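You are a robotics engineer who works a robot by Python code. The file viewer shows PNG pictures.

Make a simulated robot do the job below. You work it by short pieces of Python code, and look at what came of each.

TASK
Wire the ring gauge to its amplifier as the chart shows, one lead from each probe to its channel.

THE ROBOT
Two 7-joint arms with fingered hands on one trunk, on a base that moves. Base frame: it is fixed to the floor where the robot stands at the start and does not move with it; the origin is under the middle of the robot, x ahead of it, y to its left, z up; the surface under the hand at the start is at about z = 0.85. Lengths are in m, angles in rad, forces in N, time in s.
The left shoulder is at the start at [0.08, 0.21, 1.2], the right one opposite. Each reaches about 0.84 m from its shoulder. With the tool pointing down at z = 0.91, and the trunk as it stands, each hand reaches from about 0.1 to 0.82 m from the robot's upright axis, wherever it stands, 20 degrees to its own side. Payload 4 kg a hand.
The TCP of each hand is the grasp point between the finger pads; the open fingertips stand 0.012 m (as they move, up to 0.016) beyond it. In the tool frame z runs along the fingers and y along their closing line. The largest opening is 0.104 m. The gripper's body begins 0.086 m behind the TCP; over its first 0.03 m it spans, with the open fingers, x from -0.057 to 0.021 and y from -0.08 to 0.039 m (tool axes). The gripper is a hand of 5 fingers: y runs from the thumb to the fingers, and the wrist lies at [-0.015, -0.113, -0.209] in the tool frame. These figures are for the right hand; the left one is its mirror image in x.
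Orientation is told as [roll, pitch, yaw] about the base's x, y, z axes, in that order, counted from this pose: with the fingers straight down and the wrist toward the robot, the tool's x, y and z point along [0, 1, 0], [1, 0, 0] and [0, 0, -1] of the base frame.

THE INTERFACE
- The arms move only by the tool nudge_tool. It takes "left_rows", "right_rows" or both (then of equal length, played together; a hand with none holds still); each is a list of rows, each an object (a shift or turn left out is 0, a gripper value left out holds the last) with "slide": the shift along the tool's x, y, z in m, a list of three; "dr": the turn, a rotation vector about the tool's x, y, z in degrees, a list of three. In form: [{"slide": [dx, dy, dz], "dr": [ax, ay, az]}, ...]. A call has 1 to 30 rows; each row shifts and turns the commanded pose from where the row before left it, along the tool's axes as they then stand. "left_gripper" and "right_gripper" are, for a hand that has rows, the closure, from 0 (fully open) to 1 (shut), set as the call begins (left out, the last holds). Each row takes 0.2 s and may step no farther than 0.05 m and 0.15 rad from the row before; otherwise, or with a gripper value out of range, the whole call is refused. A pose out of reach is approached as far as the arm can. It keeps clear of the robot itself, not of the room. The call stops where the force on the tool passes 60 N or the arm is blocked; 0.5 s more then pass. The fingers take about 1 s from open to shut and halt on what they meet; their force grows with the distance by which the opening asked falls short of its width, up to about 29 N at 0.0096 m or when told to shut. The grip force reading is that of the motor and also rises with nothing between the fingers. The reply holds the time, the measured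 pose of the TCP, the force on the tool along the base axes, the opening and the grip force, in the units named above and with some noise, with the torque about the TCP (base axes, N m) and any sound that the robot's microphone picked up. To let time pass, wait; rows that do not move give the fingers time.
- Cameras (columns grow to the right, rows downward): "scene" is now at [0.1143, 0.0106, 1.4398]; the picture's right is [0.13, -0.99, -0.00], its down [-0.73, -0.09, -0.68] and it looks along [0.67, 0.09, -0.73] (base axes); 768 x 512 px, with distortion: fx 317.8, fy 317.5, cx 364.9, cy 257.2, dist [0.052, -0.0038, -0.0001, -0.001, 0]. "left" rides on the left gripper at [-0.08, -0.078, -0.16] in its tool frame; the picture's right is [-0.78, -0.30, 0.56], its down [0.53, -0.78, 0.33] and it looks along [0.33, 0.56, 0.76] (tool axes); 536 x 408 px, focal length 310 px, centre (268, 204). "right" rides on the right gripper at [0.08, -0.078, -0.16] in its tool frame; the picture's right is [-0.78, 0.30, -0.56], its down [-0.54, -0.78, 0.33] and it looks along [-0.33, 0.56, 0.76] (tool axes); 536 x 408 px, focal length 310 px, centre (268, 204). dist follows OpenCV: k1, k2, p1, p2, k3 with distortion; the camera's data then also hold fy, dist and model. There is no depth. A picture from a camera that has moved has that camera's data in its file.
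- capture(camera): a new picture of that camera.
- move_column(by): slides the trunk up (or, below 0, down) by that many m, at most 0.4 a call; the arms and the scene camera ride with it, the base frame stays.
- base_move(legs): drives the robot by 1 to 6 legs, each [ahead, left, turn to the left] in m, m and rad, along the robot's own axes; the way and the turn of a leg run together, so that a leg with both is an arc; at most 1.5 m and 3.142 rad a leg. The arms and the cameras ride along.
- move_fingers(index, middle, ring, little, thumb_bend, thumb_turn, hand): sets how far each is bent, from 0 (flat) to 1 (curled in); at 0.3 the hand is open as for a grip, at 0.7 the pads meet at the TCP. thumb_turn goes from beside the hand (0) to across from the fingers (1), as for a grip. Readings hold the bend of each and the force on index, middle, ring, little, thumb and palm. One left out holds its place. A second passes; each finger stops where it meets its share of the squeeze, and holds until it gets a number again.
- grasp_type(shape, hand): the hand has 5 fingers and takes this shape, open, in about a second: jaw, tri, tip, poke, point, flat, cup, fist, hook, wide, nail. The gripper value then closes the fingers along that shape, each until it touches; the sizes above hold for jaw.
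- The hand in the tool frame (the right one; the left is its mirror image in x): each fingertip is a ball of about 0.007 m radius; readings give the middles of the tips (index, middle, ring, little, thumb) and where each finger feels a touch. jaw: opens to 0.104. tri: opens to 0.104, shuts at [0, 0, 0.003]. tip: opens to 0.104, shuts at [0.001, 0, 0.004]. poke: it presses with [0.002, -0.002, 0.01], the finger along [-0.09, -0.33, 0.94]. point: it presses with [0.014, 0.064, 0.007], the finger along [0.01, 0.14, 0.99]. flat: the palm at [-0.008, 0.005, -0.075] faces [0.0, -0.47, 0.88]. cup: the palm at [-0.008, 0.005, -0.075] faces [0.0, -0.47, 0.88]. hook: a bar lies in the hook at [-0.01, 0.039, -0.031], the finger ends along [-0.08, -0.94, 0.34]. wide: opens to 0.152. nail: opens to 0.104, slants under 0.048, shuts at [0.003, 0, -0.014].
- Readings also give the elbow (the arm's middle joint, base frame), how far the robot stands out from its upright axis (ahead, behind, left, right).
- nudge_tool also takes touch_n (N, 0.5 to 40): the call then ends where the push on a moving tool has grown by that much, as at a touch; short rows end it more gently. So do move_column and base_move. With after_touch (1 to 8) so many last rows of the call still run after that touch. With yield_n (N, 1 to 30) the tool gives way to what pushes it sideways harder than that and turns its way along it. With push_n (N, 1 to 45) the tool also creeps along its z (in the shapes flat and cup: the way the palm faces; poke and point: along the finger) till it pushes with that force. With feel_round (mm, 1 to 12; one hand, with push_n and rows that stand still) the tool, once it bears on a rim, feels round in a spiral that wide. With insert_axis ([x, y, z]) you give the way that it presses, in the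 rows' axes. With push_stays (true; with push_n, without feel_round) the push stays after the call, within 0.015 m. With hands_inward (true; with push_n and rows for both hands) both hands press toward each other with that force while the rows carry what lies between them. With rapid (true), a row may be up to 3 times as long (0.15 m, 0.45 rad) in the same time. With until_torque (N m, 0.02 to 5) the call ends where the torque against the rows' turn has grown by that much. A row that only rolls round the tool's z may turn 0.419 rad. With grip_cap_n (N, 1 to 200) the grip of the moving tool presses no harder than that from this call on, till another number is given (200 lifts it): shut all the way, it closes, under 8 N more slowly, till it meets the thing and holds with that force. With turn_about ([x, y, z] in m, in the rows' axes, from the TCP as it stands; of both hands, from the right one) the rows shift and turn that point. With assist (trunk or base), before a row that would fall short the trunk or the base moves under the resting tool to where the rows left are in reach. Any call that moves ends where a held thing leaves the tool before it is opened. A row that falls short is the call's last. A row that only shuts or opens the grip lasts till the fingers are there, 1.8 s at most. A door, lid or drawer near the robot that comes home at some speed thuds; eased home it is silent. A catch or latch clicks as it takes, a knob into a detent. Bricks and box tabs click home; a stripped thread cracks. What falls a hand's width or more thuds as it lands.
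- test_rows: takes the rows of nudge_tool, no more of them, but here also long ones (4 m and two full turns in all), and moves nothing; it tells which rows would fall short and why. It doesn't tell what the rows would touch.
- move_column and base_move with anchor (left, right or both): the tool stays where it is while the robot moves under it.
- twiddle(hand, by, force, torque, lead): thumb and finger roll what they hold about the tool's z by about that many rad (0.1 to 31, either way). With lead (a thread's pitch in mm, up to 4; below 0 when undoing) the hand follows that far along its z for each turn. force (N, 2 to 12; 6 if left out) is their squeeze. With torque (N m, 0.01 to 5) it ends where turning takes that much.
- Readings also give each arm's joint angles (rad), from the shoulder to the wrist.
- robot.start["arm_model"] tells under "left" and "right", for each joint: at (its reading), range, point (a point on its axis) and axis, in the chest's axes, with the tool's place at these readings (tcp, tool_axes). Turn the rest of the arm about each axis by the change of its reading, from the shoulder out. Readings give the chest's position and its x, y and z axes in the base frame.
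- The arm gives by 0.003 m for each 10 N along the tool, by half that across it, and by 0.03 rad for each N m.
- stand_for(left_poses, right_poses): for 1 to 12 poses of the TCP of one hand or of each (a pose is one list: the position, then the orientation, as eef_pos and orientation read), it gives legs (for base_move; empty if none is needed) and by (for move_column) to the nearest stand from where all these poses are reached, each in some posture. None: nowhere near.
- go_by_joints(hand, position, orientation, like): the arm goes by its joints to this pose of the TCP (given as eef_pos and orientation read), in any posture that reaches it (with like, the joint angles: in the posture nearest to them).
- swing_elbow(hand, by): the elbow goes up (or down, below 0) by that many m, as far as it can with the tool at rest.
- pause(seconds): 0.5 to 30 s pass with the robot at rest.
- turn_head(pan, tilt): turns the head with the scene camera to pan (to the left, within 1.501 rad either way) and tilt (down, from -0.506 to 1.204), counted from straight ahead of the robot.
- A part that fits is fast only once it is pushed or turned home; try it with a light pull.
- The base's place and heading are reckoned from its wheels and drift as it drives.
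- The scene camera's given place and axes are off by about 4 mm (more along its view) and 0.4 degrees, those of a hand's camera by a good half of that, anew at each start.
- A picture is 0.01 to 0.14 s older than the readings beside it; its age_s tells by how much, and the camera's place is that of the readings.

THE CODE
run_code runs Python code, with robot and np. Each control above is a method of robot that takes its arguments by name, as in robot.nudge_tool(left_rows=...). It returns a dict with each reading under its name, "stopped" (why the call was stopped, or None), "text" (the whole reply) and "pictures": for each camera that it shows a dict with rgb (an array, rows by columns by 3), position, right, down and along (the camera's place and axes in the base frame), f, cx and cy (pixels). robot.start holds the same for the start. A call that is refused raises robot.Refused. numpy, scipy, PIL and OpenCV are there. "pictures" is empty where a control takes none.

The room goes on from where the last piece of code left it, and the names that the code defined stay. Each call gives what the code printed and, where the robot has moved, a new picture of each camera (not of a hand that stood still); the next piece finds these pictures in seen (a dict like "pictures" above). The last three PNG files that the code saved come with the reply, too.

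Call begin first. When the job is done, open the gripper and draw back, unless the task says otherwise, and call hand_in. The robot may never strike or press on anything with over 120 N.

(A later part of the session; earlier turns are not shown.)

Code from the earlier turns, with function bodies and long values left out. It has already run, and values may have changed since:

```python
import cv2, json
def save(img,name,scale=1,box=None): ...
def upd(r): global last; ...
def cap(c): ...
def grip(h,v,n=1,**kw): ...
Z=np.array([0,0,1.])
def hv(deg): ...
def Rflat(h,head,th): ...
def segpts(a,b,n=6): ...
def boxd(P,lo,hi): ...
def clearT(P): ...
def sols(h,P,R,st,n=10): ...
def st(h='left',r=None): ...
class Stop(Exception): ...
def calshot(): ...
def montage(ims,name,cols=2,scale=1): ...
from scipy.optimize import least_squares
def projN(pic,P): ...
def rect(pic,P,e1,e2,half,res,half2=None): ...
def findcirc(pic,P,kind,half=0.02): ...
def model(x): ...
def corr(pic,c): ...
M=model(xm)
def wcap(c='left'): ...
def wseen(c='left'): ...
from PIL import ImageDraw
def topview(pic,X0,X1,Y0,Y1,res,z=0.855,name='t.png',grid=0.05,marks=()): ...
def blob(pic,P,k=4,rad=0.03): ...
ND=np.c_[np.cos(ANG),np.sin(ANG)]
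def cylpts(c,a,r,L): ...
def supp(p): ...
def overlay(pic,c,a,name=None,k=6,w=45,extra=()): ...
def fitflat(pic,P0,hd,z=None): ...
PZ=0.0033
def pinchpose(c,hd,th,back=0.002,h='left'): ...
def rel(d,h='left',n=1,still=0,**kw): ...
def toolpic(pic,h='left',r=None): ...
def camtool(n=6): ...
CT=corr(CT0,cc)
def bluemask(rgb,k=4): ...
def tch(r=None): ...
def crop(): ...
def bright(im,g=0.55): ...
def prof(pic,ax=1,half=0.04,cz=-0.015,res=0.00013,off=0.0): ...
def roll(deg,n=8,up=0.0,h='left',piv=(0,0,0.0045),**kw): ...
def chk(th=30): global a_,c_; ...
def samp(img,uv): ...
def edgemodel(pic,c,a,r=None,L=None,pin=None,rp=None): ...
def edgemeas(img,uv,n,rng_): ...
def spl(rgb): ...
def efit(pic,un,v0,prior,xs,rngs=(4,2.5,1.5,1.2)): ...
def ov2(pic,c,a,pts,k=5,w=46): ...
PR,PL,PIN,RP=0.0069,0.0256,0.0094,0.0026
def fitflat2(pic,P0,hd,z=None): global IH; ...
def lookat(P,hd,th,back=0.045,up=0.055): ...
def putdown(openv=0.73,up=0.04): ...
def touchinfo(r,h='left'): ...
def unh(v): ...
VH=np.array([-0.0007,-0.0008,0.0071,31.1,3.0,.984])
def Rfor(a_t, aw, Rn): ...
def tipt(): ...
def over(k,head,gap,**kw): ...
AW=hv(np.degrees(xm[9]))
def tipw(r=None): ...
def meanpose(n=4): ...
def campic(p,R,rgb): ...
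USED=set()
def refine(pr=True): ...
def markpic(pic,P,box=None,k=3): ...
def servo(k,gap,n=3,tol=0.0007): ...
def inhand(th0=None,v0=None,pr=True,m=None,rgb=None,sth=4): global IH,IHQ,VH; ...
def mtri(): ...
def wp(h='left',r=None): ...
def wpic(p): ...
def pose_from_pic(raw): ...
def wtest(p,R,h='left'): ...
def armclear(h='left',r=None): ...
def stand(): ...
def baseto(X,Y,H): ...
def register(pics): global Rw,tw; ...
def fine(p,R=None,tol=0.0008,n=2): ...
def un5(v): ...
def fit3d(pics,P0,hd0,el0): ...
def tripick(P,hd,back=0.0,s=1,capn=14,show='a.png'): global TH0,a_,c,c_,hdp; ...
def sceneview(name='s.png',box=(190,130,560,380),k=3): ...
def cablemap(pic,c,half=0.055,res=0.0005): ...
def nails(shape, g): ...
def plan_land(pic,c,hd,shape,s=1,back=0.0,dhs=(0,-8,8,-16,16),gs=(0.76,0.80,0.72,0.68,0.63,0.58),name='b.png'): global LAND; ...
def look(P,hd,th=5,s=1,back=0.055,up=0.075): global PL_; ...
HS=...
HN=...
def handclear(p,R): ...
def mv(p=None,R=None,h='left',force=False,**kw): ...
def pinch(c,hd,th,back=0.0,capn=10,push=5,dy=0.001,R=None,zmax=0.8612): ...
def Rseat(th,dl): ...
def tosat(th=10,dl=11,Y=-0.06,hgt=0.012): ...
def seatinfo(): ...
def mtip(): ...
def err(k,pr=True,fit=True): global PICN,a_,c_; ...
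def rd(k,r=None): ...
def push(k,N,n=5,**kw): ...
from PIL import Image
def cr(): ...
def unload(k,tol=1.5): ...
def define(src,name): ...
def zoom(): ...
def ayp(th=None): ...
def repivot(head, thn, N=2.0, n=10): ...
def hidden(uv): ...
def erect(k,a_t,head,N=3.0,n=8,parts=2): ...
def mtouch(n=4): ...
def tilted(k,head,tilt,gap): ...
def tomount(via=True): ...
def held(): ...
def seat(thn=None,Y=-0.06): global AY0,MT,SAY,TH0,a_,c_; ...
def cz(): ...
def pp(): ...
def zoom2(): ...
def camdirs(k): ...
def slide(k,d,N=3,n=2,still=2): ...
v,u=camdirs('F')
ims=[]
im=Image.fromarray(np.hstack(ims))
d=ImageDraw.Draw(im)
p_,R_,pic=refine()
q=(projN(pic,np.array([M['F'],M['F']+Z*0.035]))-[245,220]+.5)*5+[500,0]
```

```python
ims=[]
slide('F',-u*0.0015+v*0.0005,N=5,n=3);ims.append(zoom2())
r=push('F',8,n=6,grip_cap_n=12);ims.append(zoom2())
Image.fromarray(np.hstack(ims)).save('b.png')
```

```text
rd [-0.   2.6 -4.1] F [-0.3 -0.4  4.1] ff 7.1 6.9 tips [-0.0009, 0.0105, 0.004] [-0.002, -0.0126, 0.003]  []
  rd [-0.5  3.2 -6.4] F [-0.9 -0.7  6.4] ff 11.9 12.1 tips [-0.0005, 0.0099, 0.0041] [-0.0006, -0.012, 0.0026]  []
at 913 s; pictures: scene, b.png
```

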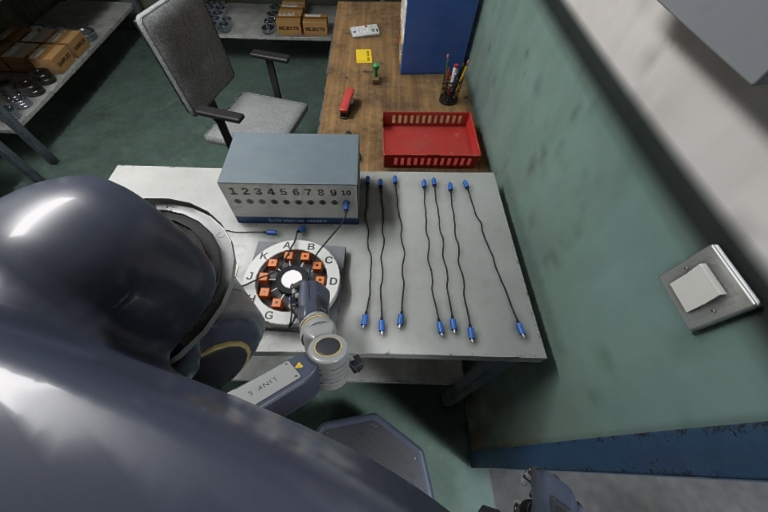

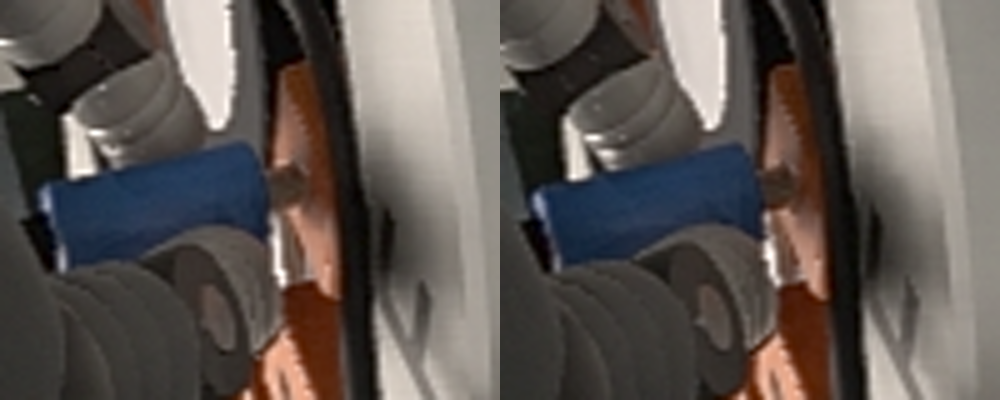

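```python
ims=[]
r=push('F',11,n=5,grip_cap_n=20);ims.append(zoom2())
if 'heard' not in r:
    r=push('F',15,n=6);ims.append(zoom2())
Image.fromarray(np.hstack(ims)).save('b.png')
```

```text
rd [ 0.1  1.9 -7.5] F [-0.3 -1.4  8.6] ff 18.3 18.6 tips [-0.0005, 0.0099, 0.0041] [0.0001, -0.0116, 0.0028]  []
  rd [  0.2   0.5 -12.4] F [-0.6 -1.6 10.3] ff 18.8 19.0 tips [-0.0005, 0.0099, 0.0041] [0.0001, -0.0116, 0.0028]  [('heard', 'snap')]
     ['heard: snap']
at 915 s; pictures: scene, left, b.png
```

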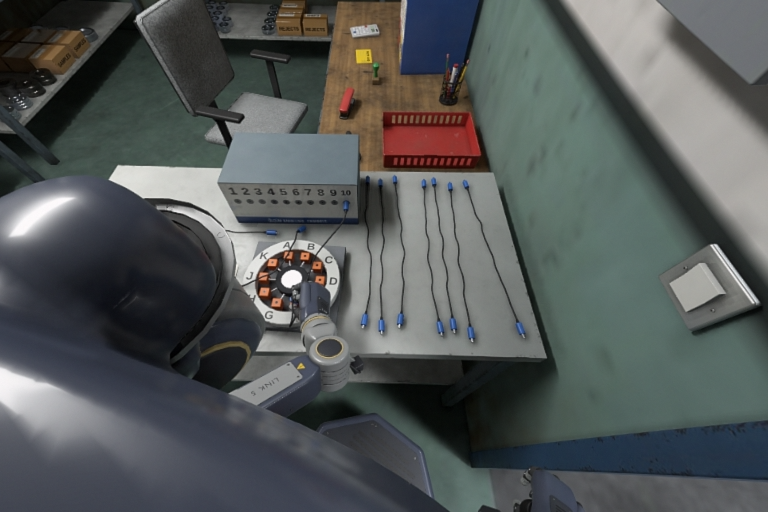

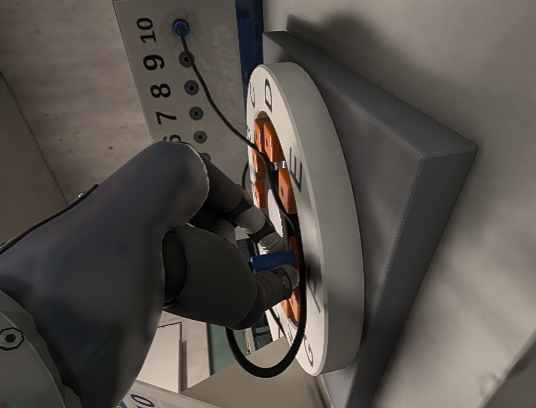

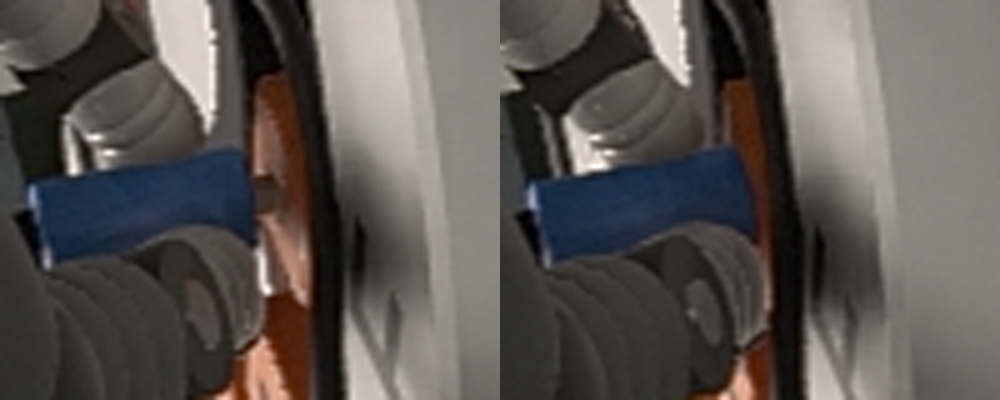

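```python
USED.add('F')
unload('F')
grip('left',0.76,n=3)
R=wp()[1]
rel(-R[:,2]*0.035,n=3);rel([0,-0.01,0.08],n=4);tch()
mv([0.62,0.0,1.06],Rflat('left',-90,0),q=True)
mv([0.66,0.10,1.06],Rflat('left',-60,15),q=True)
p_,R_,pic=refine()
Image.fromarray(bright(pic['rgb'],0.7)).resize((1072,816),Image.LANCZOS).save('b.png')
sceneview()
```

```text
rd [-0.1  0.5 -9.7] F [ 0.1 -2.5  1.3] ff 19.3 17.8 tips [-0.0005, 0.0099, 0.0041] [-0.0015, -0.0125, 0.0036]  []
  t 922.1 gap 0.0248 ff [0.0, 0.0, 0.1, 0.0, 0.0, 0.1] touch [] tips [-0.0007, 0.0198, 0.0038] [0.0001, -0.0217, 0.003] F [0.2 0.3 0.4]
refine ['B', 'C', 'D', 'E', 'H', 'K', 1, 2, 3, 4, 5, 6, 7, 8, 9] [-0.0004 -0.0004 -0.0005  0.0001  0.0023  0.0023] res 0.12
at 927 s; pictures: scene, left, b.png, s.png
```

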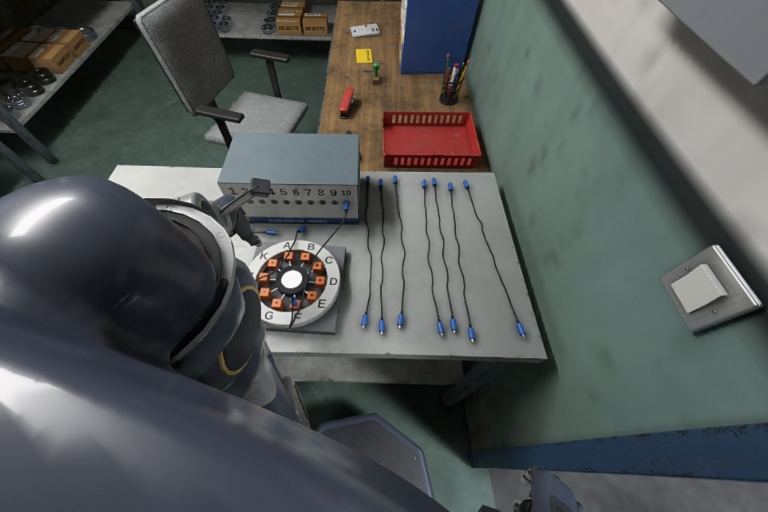

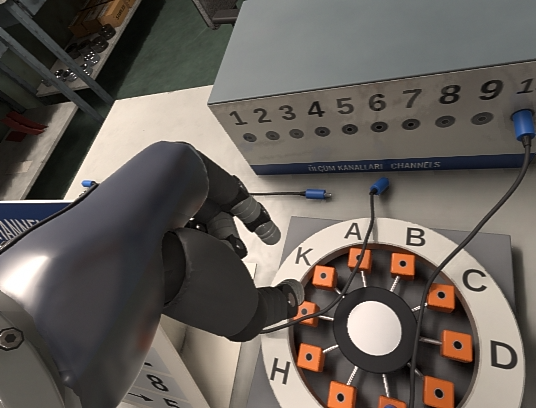

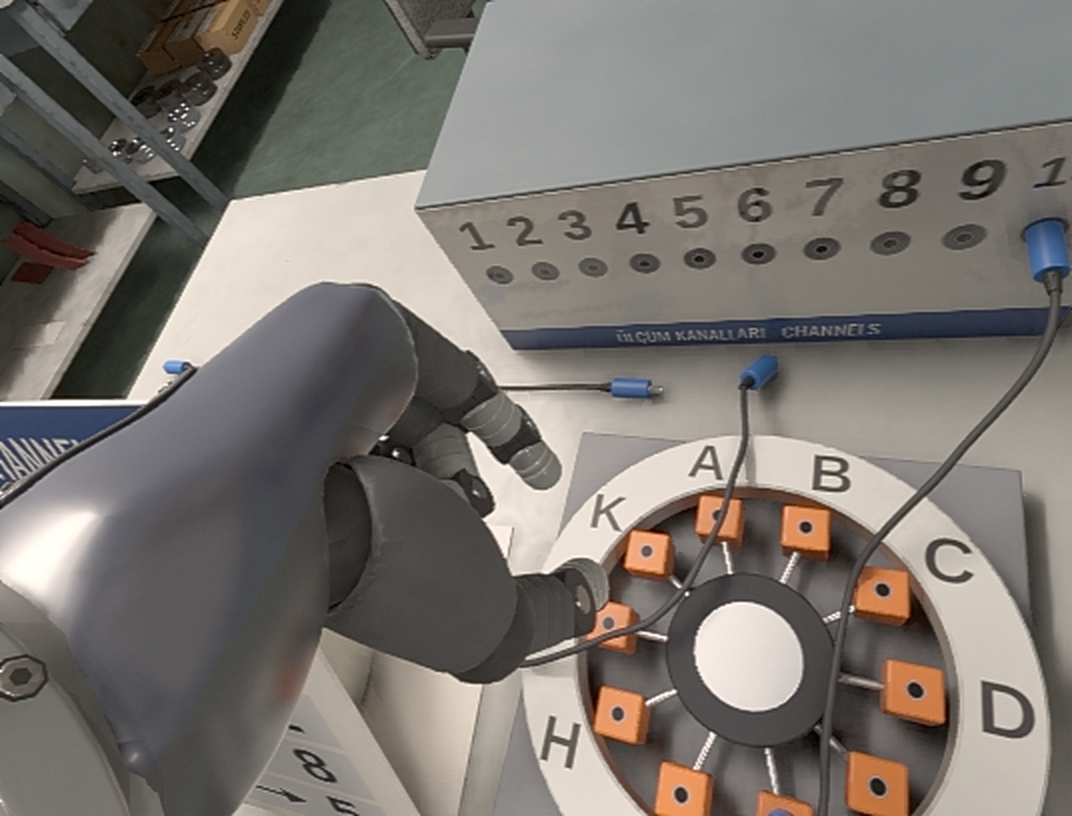

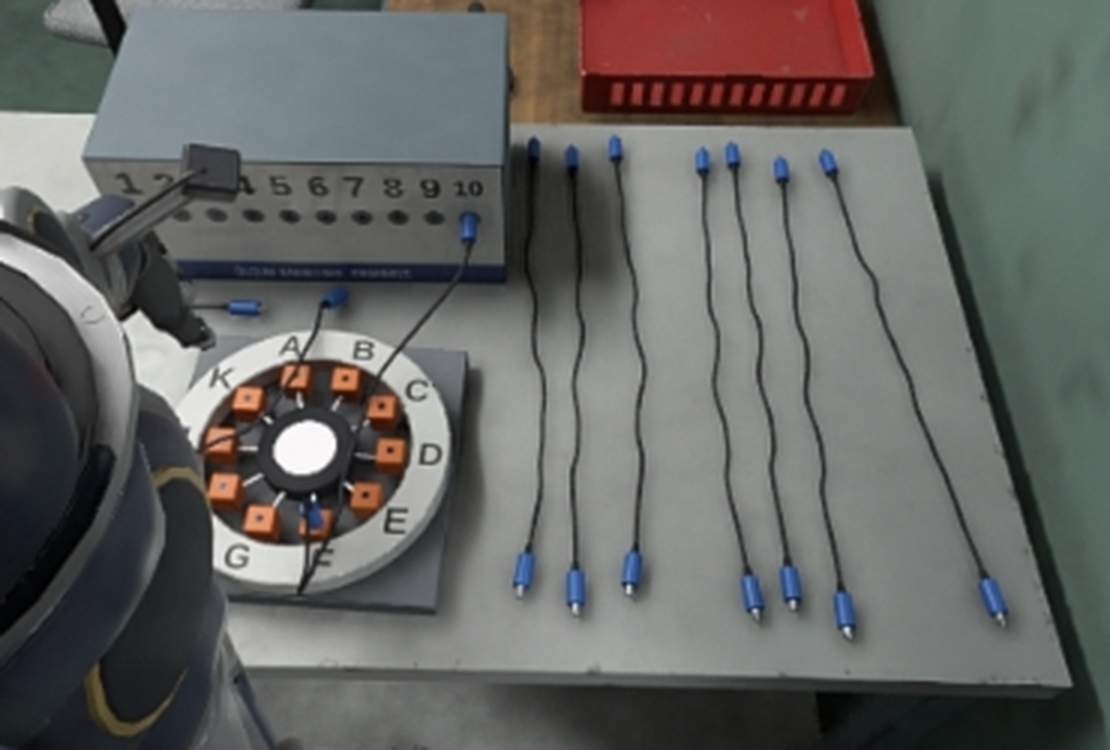

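```python
print([(n,np.round(s,3).tolist()) for n,s in zip(HN,HS)])
c3,h3=fitflat2(pic,[0.816,0.142],-93)
def hc(p,R): return [o for o in handclear(p,R) if o[1]!='table'][:2]
for h in (-93,-80,-70,-60,-50):
    for th in (5,15,25):
        p,R=pinchpose(c3,h,th,back=0.0);print(h,th,hc(p,R))
mv([0.70,0.14,1.04],Rflat('left',-10,20),q=True)
p_,R_,pic=refine()
topview(pic,0.62,0.92,-0.02,0.42,0.0005,name='t.png')
```

```text
[('iDIP', [-0.004, 0.028, -0.012, 0.009]), ('iPIP', [-0.006, 0.036, -0.036, 0.01]), ('iMCP', [-0.008, 0.028, -0.07, 0.014]), ('mDIP', [0.009, 0.0, -0.029, 0.008]), ('mPIP', [0.009, 0.026, -0.029, 0.009]), ('rDIP', [0.027, 0.0, -0.038, 0.008]), ('rPIP', [0.027, 0.022, -0.035, 0.009]), ('rMCP', [0.027, 0.027, -0.07, 0.013]), ('lDIP', [0.042, -0.002, -0.048, 0.008]), ('lPIP', [0.045, 0.017, -0.046, 0.009]), ('lMCP', [0.045, 0.022, -0.075, 0.013]), ('tIP', [0.0, -0.035, -0.018, 0.01]), ('tMP', [0.0, -0.04, -0.05, 0.016]), ('tCMC', [0.0, -0.035, -0.085, 0.022]), ('palm', [0.0, -0.01, -0.1, 0.024]), ('palm2', [0.035, -0.01, -0.1, 0.023]), ('heel', [0.015, -0.05, -0.13, 0.035]), ('heel2', [0.015, -0.08, -0.17, 0.04]), ('wrist', [0.015, -0.113, -0.209, 0.05]), ('cam', [-0.085, -0.087, -0.172, 0.03])]
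flat [0.8157 0.1407 0.8568] hd -92.9 (51, 0.11)
-93 5 [(-0.0095, 'amp', 'iPIP'), (0.0019, 'plate', 'tIP')]
-93 15 [(-0.0098, 'amp', 'iPIP'), (0.0016, 'plate', 'tIP')]
-93 25 [(-0.01, 'amp', 'iPIP'), (0.001, 'plate', 'tIP')]
-80 5 [(-0.0096, 'amp', 'iPIP'), (0.002, 'plate', 'tIP')]
-80 15 [(-0.0083, 'amp', 'iPIP'), (-0.0006, 'chart', 'wrist')]
-80 25 [(-0.0072, 'amp', 'iPIP'), (-0.0002, 'plate', 'tIP')]
-70 5 [(-0.0084, 'amp', 'iPIP'), (0.0029, 'plate', 'tIP')]
-70 15 [(-0.006, 'amp', 'iPIP'), (0.0015, 'plate', 'tIP')]
-70 25 [(-0.0109, 'chart', 'wrist'), (-0.0037, 'amp', 'iPIP')]
-60 5 [(-0.0061, 'amp', 'iPIP'), (0.0048, 'plate', 'tIP')]
-60 15 [(-0.0026, 'amp', 'iPIP'), (0.0029, 'plate', 'tIP')]
-60 25 [(-0.0085, 'chart', 'wrist'), (0.0007, 'plate', 'tIP')]
-50 5 [(-0.0029, 'amp', 'iPIP'), (0.0076, 'plate', 'tIP')]
-50 15 [(0.0016, 'amp', 'iPIP'), (0.0052, 'plate', 'tIP')]
-50 25 [(0.0026, 'plate', 'tIP'), (0.0059, 'amp', 'iPIP')]
refine ['H', 'J', 'K', 1, 2, 3, 4, 5] [-0.0002  0.0004 -0.0001  0.0005  0.0007 -0.0004] res 0.08
at 931 s; pictures: scene, left, t.png
```

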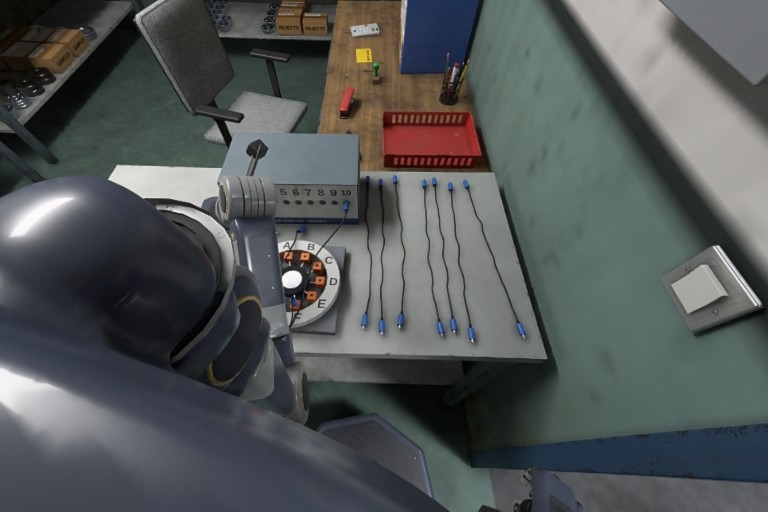

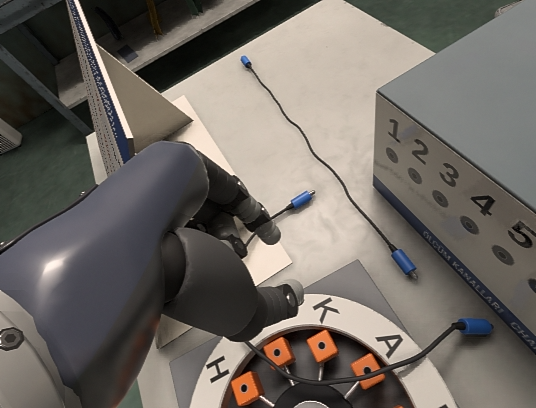

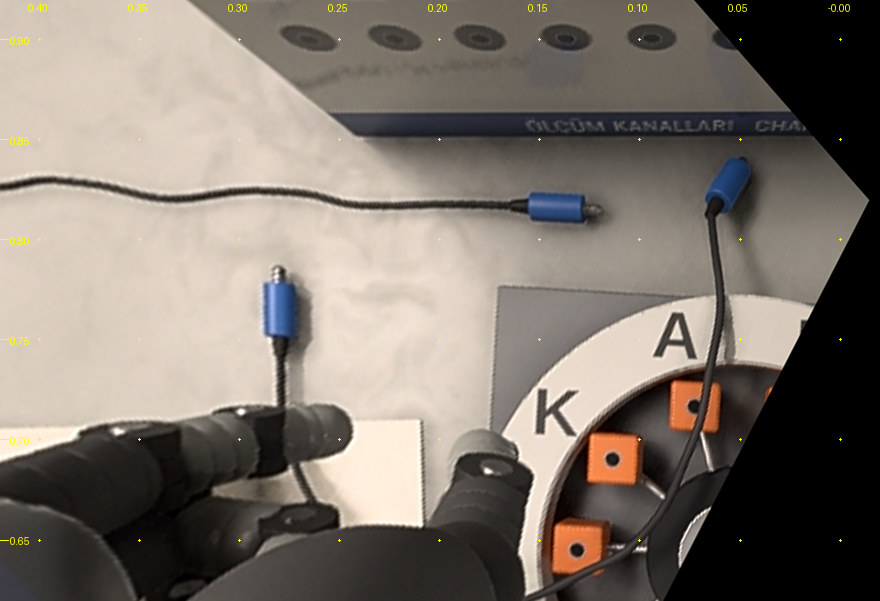

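```python
pa=pic
mv([0.76,0.06,1.0],Rflat('left',-30,25),q=True);pb=refine()[2]
mv([0.76,0.13,0.98],Rflat('left',-45,25),q=True);pc=refine()[2]
v=fit3d([pa,pb,pc],[0.826,0.056,0.866],-25,-30)
c1,a1=un5(v)
for dh in (0,10,20):
  for lean in (8,12,16,20):
    R=Rflat('left',v[3]+dh,lean);p=c1-R[:,2]*PZ;print(dh,lean,handclear(p,R)[:3])
```

```text
refine ['B', 1, 2, 3, 4, 5, 6, 7, 8, 9] [ 0.0008 -0.0001 -0.0013  0.0005 -0.001   0.0009] res 0.13
refine ['K', 1, 2, 3, 4, 5, 6, 7] [ 0.0008  0.0001 -0.0012  0.0007 -0.0005 -0.0006] res 0.09
3d [  0.825    0.0562   0.8615 -26.3868  29.988 ] tip [0.8423 0.0477 0.8504] tail [0.8072 0.0651 0.873 ]
0 8 [(0.0005, 'amp', 'iPIP'), (0.0158, 'ring', 'lDIP'), (0.0182, 'table', 'iDIP')]
0 12 [(0.003, 'amp', 'iPIP'), (0.0121, 'ring', 'lDIP'), (0.0183, 'table', 'iDIP')]
0 16 [(0.0055, 'amp', 'iPIP'), (0.009, 'ring', 'lDIP'), (0.0183, 'table', 'iDIP')]
0 20 [(0.0067, 'ring', 'lDIP'), (0.0068, 'amp', 'iDIP'), (0.0147, 'plate', 'lPIP')]
10 8 [(0.0064, 'amp', 'iPIP'), (0.0124, 'ring', 'lDIP'), (0.0182, 'table', 'iDIP')]
10 12 [(0.0083, 'ring', 'lDIP'), (0.009, 'amp', 'iPIP'), (0.0183, 'table', 'iDIP')]
10 16 [(0.0046, 'ring', 'lDIP'), (0.0104, 'amp', 'iDIP'), (0.0177, 'plate', 'lPIP')]
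10 20 [(0.0019, 'ring', 'lDIP'), (0.0115, 'amp', 'iDIP'), (0.0135, 'plate', 'lPIP')]
20 8 [(0.009, 'amp', 'cam'), (0.01, 'ring', 'lPIP'), (0.0182, 'table', 'iDIP')]
20 12 [(0.0062, 'ring', 'lPIP'), (0.0127, 'amp', 'cam'), (0.0183, 'table', 'iDIP')]
20 16 [(0.0023, 'ring', 'lDIP'), (0.0152, 'amp', 'iDIP'), (0.0175, 'plate', 'lPIP')]
20 20 [(-0.0007, 'ring', 'lDIP'), (0.0135, 'plate', 'lPIP'), (0.0163, 'amp', 'iDIP')]
at 933 s; pictures: scene, left, a.png
```

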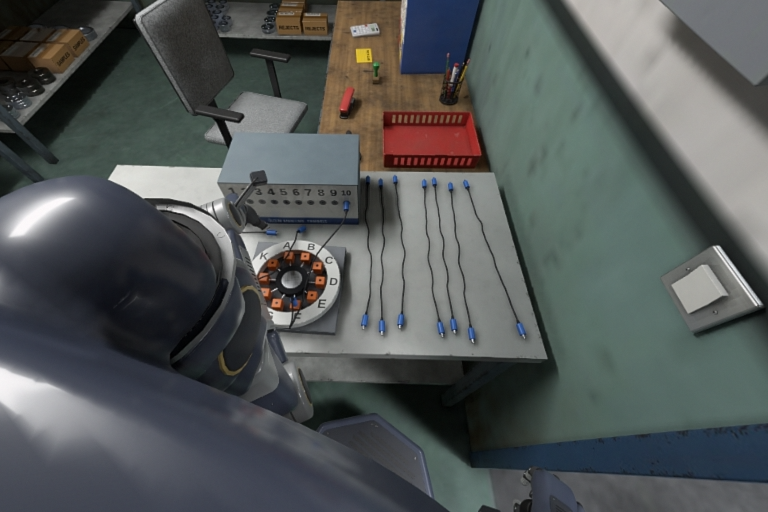

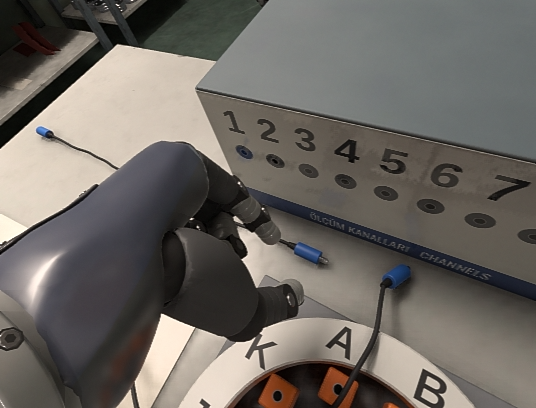

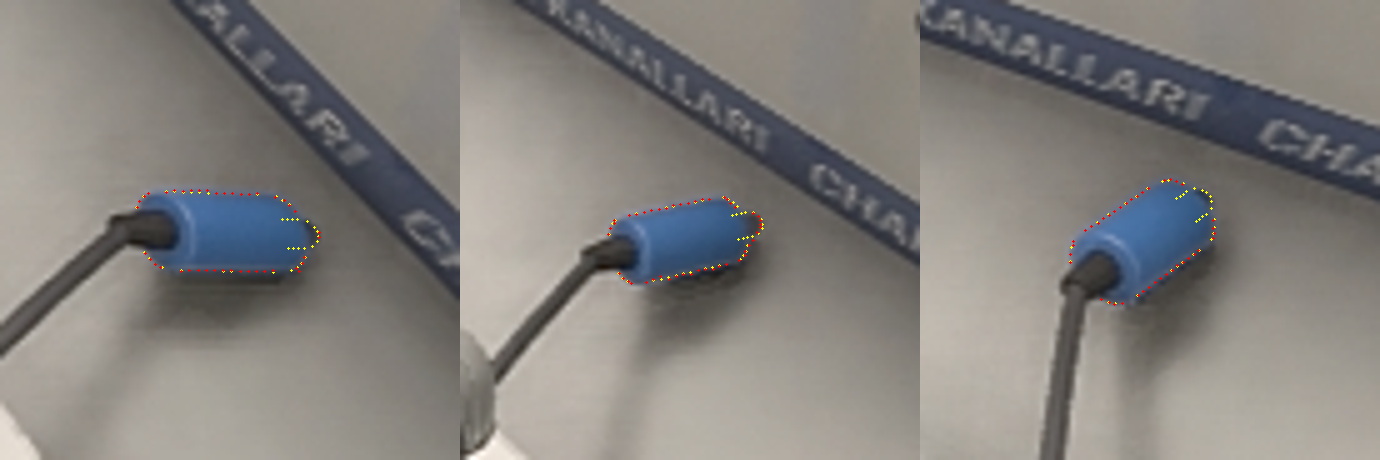

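```python
c1=c1+[0,0,0.001]
R=Rflat('left',-22,15);P=c1-a1*0.002
grip('left',0.78,n=1)
m0=np.array([-0.0005,-0.001,0.0033])
p=P-R@m0
mv(p+[-0.015,0,0.06],R,q=True);mv(p+[-0.003,0,0.022],R,q=True,step=0.015);fine(p+[-0.003,0,0.022],R)
p_,R_,pic=refine();off=p_-wp()[0];print(off)
i0=markpic(pic,[c1],box=(220,190,370,330))
mv(p-off+[0,0,0.008],R,q=True,step=0.008,touch_n=3);fine(p-off,R);tch()
i1=cz()
Image.fromarray(np.hstack([i0,i1])).save('b.png')
```

```text
refine [8] [-0.001  -0.0013 -0.0003  0.0004 -0.0002 -0.0005] res 0.1
[-0.0005  0.0001  0.0004]
  t 938.9 gap 0.0232 ff [0.1, 0.0, 0.0, 0.0, 0.0, 0.1] touch [] tips [0.0003, 0.0194, 0.0043] [0.0, -0.0197, 0.0027] F [0.5 0.8 0.9]
at 939 s; pictures: scene, left, b.png
```

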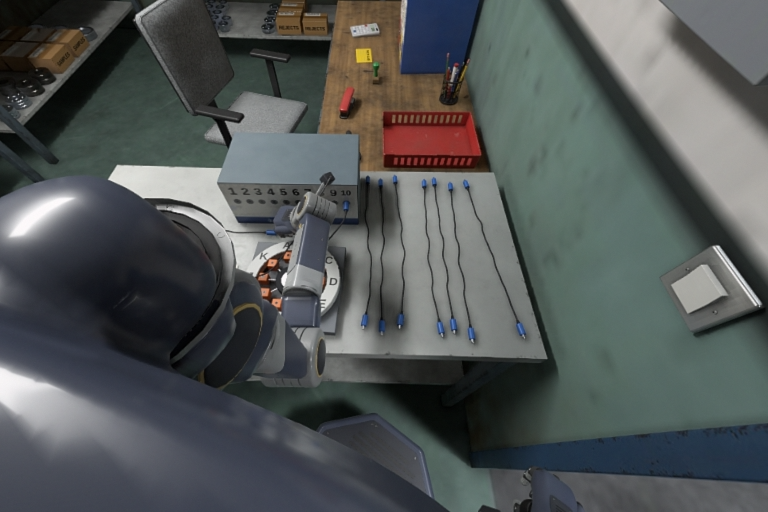

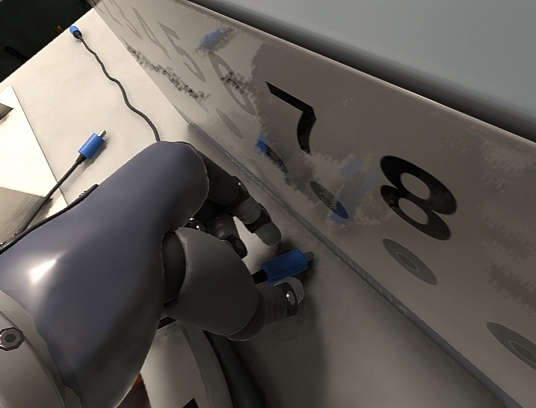

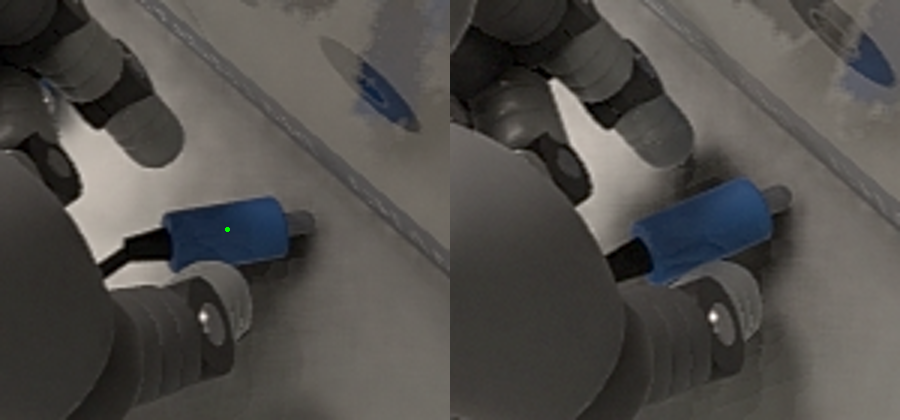

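```python
def freefit(starts,c0,pr=True):
    global IH
    pic=dict(CT);pic['rgb']=cap('left')['rgb'];best=[]
    b=blob(pic,np.array(c0),rad=0.02);sp=supp(b);use=(ND[:,1]<0.15)|(ND[:,0]>0.6)
    for th,ay in starts:
        f=lambda v:np.r_[(supp(projN(pic,cylpts(*unh(np.r_[v,1])[:2],PR-.0003,PL-.0006)))-sp)[use]*0.5,(v[3]-th)/3,(v[4]-ay)/3,(v[2]-c0[2])/.004]
        v0=least_squares(f,np.r_[c0,th,ay],loss='soft_l1',x_scale=[.001]*3+[2,2]).x
        v,pts,q=efit(pic,unh,np.r_[v0,1],lambda v:[(v[5]-1)/.002],[.001]*3+[2,2,.01]);best.append((q,v,pts))
        if pr: print(q,v)
    q,v,pts=max(best,key=lambda b:b[0][0]-b[0][1]*30)
    p,R=wp();c,a=unh(v)[:2];print('tool',v,'world centre',p+R@c,'axis',R@a,'tip',p+R@(c+a*.0222))
    IH=ov2(pic,c,a,pts);return v
v=freefit([(45,10),(35,15),(30,5),(45,20)],[0,0,0.006]);save(IH,'b.png')
```

```text
(45, 0.26) [-0.0012 -0.0058  0.0041 44.6758 10.7485  1.    ]
(45, 0.26) [-0.0012 -0.0058  0.0043 44.8145 10.8609  1.    ]
(43, 0.24) [-0.0008 -0.0053  0.0054 44.9381 11.0148  1.    ]
(45, 0.27) [-0.0012 -0.0058  0.0043 44.767  10.8202  1.    ]
tool [-0.0012 -0.0058  0.0041 44.6758 10.7485  1.    ] world centre [0.8244 0.0523 0.8635] axis [ 0.8651 -0.1414 -0.4812] tip [0.8436 0.0491 0.8528]
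at 939 s; pictures: b.png
```

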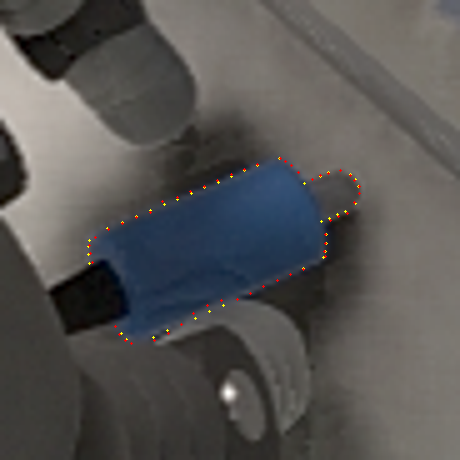

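```python
R=wp()[1];rel(-R[:,1]*0.003,n=2,still=1)
r=grip('left',1.0,n=4,grip_cap_n=8);tch()
r=rel([-0.004,0,.015],n=4,still=1);tch();held()
MT=mtouch(5).mean(0);print('MT',MT,mtip())
TH0=44;AY0=-1;SAY=2.5
c_,a_=inhand(44,np.r_[MT,44,0,1],m=MT,sth=5);save(IH,'b.png')
```

```text
t 941.8 gap 0.0114 ff [7.1, 0.0, 0.0, 0.0, 7.1, 0.0] touch [(0, [-0.0016, 0.0062, 0.0044]), (4, [-0.0003, -0.0081, 0.0022])] tips [-0.0012, 0.0095, 0.0042] [-0.0002, -0.0138, 0.0025] F [ 0.  -0.  -0.1]
  t 943.3 gap 0.0114 ff [7.0, 0.0, 0.1, 0.0, 7.1, 0.0] touch [(0, [-0.0015, 0.0064, 0.0044]), (4, [0.0005, -0.0076, 0.0021])] tips [-0.0012, 0.0095, 0.0042] [-0.0009, -0.0139, 0.0026] F [-0.4  0.4 -0.6]
MT [-0.0014 -0.0011  0.0035] [-0.001  -0.0019  0.0038]
inhand c [-0.0012 -0.0022  0.0053] th 40.6 ay 4.4 k 0.999 ahead 0.0009 lat [ 0.0009 -0.0011  0.0012] (37, 0.11) tip [-0.0181 -0.0005  0.0198]
at 945 s; pictures: scene, left, b.png
```

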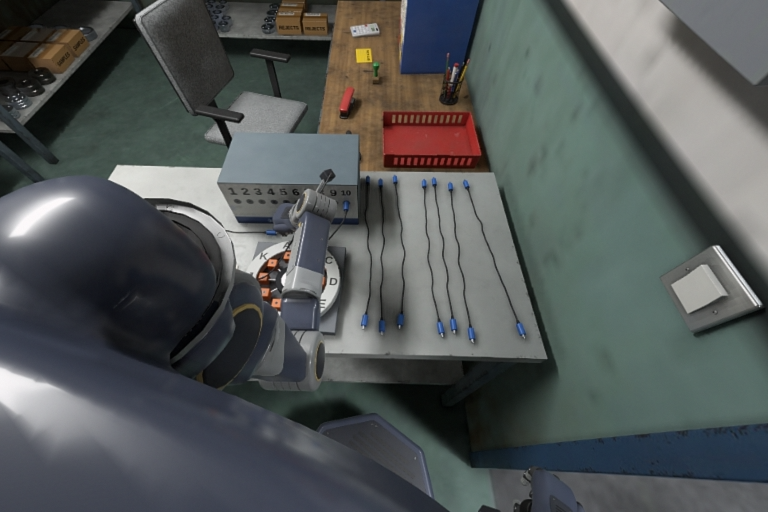

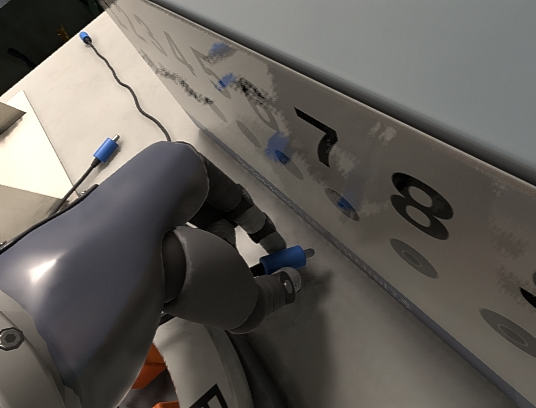

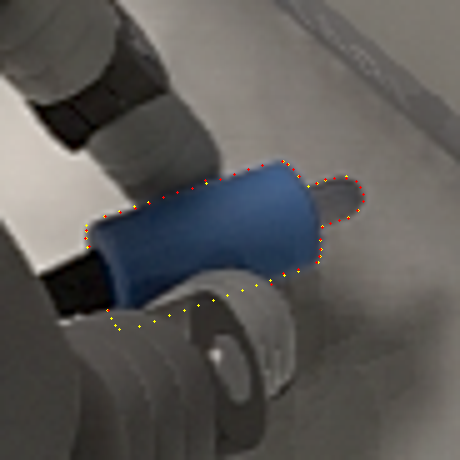

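```python
TH0=42;AY0=4.5;SAY=1.5
def headings(k,hs=(20,35,50,65,80,95,110)):
    s_=stand()
    for head in hs:
        p,R=over(k,head,0.0);so=sols('left',p,R,s_,6)
        print(head,[o for o in handclear(p-Z*0.009,R) if not(o[1]=='ring' and o[2]=='iDIP')][:3],[(round(float(x[0]),2),round(float(x[2]),2),x[3]) for x in so[:1]])
mv([0.80,0.06,0.93],step=0.015,q=True);mv([0.76,0.07,1.0],step=0.02,q=True);held()
headings('K')
```

```text
20 [(0.0365, 'plate', 'iDIP'), (0.0495, 'plugF', 'palm'), (0.053, 'chart', 'heel')] [(0.1, 0.13, 'chart')]
35 [(0.0365, 'plate', 'iDIP'), (0.0451, 'plugF', 'palm'), (0.0565, 'table', 'iDIP')] [(0.68, 0.16, 'chart')]
50 [(0.0365, 'plate', 'iDIP'), (0.047, 'plugF', 'tCMC'), (0.0565, 'table', 'iDIP')] [(0.69, 0.19, 'chart')]
65 [(0.0365, 'plate', 'iDIP'), (0.0483, 'plugF', 'tCMC'), (0.0565, 'table', 'iDIP')] [(0.1, 0.18, 'chart')]
80 [(0.0365, 'plate', 'iDIP'), (0.0565, 'table', 'iDIP'), (0.0575, 'plugF', 'tCMC')] [(0.8, 0.22, 'table')]
95 [(0.0365, 'plate', 'iDIP'), (0.0565, 'table', 'iDIP'), (0.0661, 'plugF', 'tMP')] [(0.16, 0.19, 'chart')]
110 [(0.0365, 'plate', 'iDIP'), (0.0565, 'table', 'iDIP'), (0.076, 'plugF', 'tMP')] [(0.51, 0.21, 'amp')]
at 947 s; pictures: scene, left
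```

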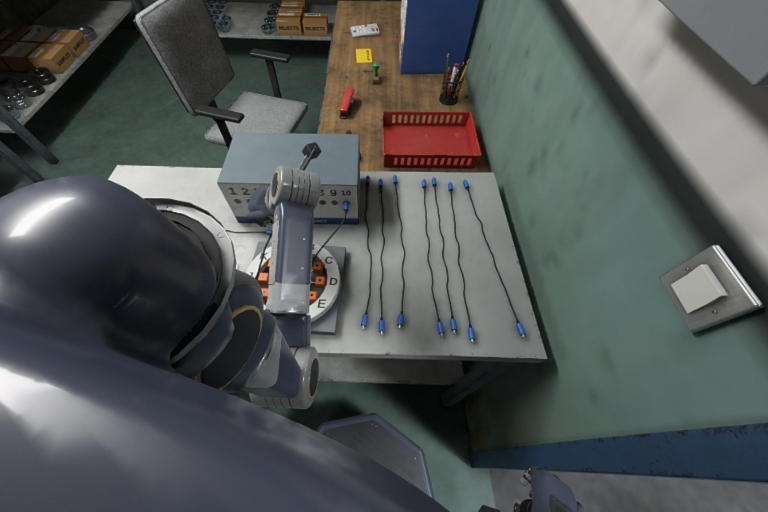

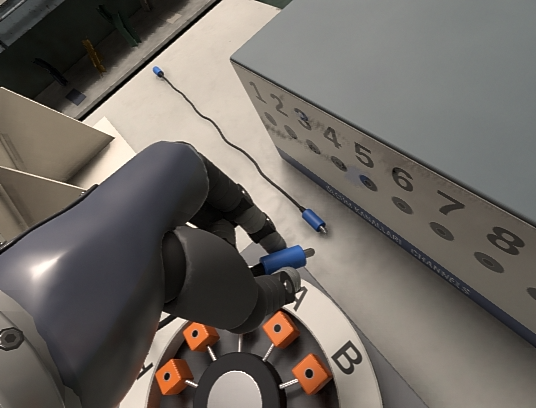

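```python
mv([0.72,0.08,1.0],Rflat('left',-85,-10),step=0.025,q=True);held()
p,R=over('K',65,0.04);mv(p,R,step=0.02);held()
MT=mtouch(3).mean(0);tch()
p_,R_,pic=refine()
e=err('K')
Image.fromarray(markpic(PICN,[M[k] for k in 'ABCDEFGHJK'],box=(180,130,500,400))).save('b.png')
```

```text
l t 954.2 stop None p [0.6912 0.1045 0.9617] z [ 0.28  0.71 -0.65] F [0.4 1.3 0.4] gap 0.0095 gf 8.1 clr (0.23, 'chart') el [0.24 0.05 1.08] q [ 0.21 -0.38  0.27  1.99 -0.5  -0.82 -0.42]
  t 955.0 gap 0.0095 ff [6.6, 0.0, 0.1, 0.1, 6.7, 0.0] touch [(0, [-0.0014, 0.0062, 0.004]), (4, [-0.0008, -0.0075, 0.0028])] tips [-0.0011, 0.0115, 0.0043] [-0.0012, -0.0129, 0.0022] F [-0.1 -0.3 -0.3]
refine ['A', 'B', 'C', 'D', 'H', 'J', 'K', 5, 6, 7, 8] [-0.0008 -0.0009  0.0007  0.003  -0.0045  0.001 ] res 0.19
  tip-hole mm [ 0.9  1.1 38.5] axis [ 0.063  0.09  -0.994] th 46.6 ay 5.4 (31, 0.1) by readings [ 0.6  2.8 39.2]
at 955 s; pictures: scene, left, b.png
```

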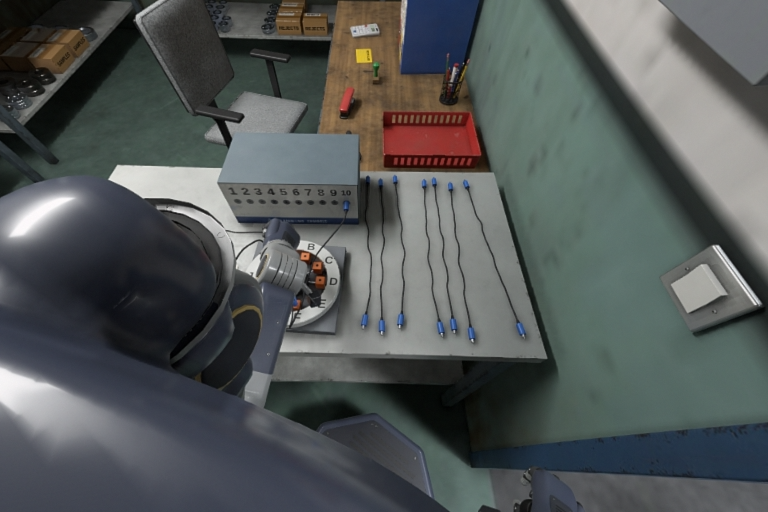

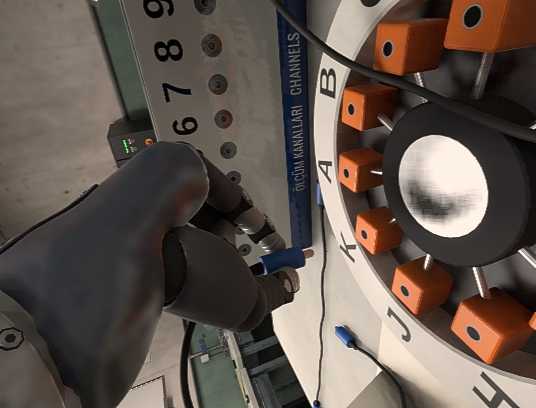

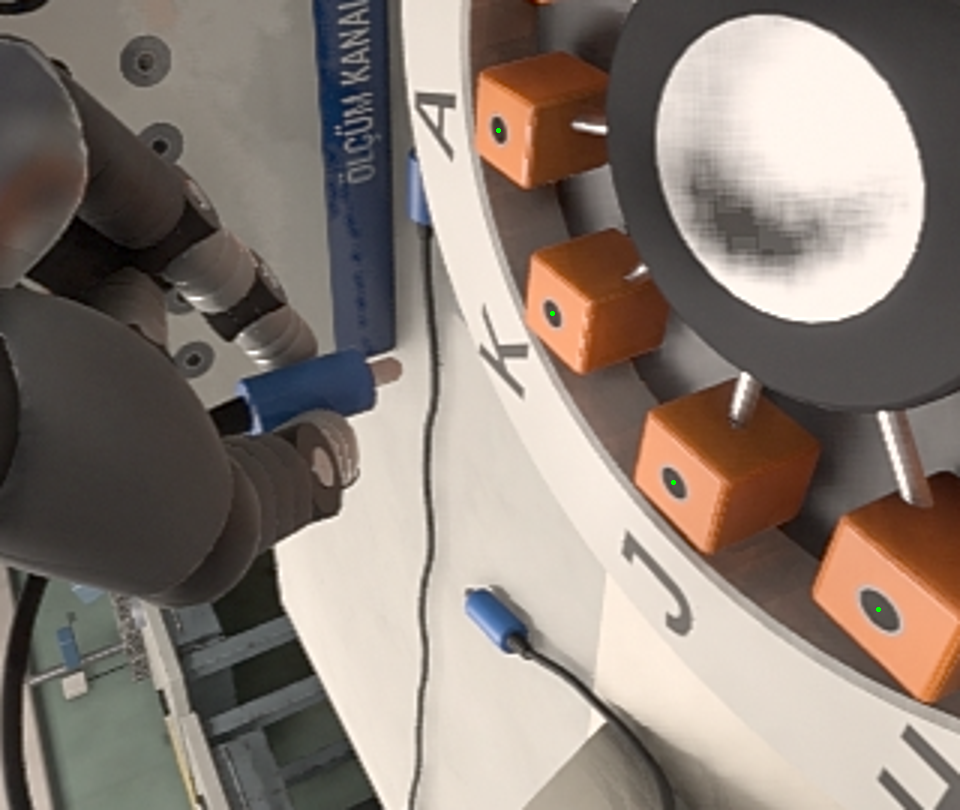

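```python
define('''
def axisk(k): return -Z if isinstance(k,str) else AW
def cerr(k):
    # the plug's middle against the hole's axis: (along the view, across it, depth of the pin), m
    global c_,a_,PICN
    aw=axisk(k);p,R,pic=refine(pr=False);PICN=pic;v0=VH.copy()
    c,a=inhand(TH0,VH,pr=False,rgb=pic['rgb'],m=MT,sth=2)
    d=p+R@c-M[k];v,u=camdirs(k);o=np.array([d@v,d@u,d@aw+PL/2+PIN])
    sl=np.degrees(np.arcsin((R@a)@u))
    print('  middle: view %.1f across %.1f depth %.1f mm; lean across %.1f, th %.1f'%(*(o*1000),sl,VH[3]),IHQ)
    return o,v,u
def zoomk(k):
    im=Image.fromarray(markpic(PICN,[M[j] for j in M],box=(240,215,340,305),k=4));d=ImageDraw.Draw(im)
    q=(projN(PICN,np.array([M[k],M[k]-axisk(k)*0.035]))-[240,215]+.5)*4-.5;d.line([tuple(q[0]),tuple(q[1])],fill=(0,255,0));return np.array(im)
def lineup(k,head):
    global MT,TH0,AY0
    ims=[]
    p,R=over(k,head,0.014);mv(p,R,step=0.01,q=True);held()
    MT=mtouch(3).mean(0);e=err(k);TH0=(TH0+VH[3])/2
    p,R=over(k,head,0.007);mv(p,R,step=0.01,q=True)
    aw=axisk(k)
    for i in range(3):
        e=err(k)+aw*0.004;lat=e-aw*(e@aw)
        if np.linalg.norm(lat)<0.0006 and abs(e@aw)<0.002: break
        rel(-e*(1 if i==0 else 0.8),n=2,still=2)
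    return zoomk(k)
def enter(k,ims):
    aw=axisk(k)
    r=rel(aw*0.005,n=5,touch_n=2.0);r=push(k,2.5,n=5)
    o,v,u=cerr(k);ims.append(zoomk(k));return o,v,u
''','ins')
TH0=45;AY0=5
ims=[lineup('K',65)]
o,v,u=enter('K',ims)
Image.fromarray(np.hstack(ims)).save('b.png')
```

```text
tip-hole mm [-1.9 -2.7 13.2] axis [-0.041 -0.048 -0.998] th 42.9 ay 3.8 (37, 0.14) by readings [-2.4 -1.3 14.1]
  tip-hole mm [ 0.6 -1.   7. ] axis [ 0.01   0.012 -1.   ] th 43.9 ay 4.2 (37, 0.1) by readings [1.  1.  6.8]
  tip-hole mm [-0.2 -1.5  3.5] axis [ 0.002  0.013 -1.   ] th 43.9 ay 3.8 (30, 0.16) by readings [-0.8 -1.   4.1]
  tip-hole mm [1.  0.1 3.7] axis [ 0.009  0.021 -1.   ] th 44.5 ay 4.0 (34, 0.1) by readings [-0.7  0.1  4.3]
  rd [-2.1  0.9 -2.3] F [ 0.5 -0.3  1.3] ff 7.3 6.7 tips [-0.0011, 0.0115, 0.0043] [0.0005, -0.0135, 0.003]  []
  middle: view -0.9 across 0.3 depth 1.7 mm; lean across -0.7, th 46.7 (30, 0.13)
at 963 s; pictures: scene, left, b.png
```

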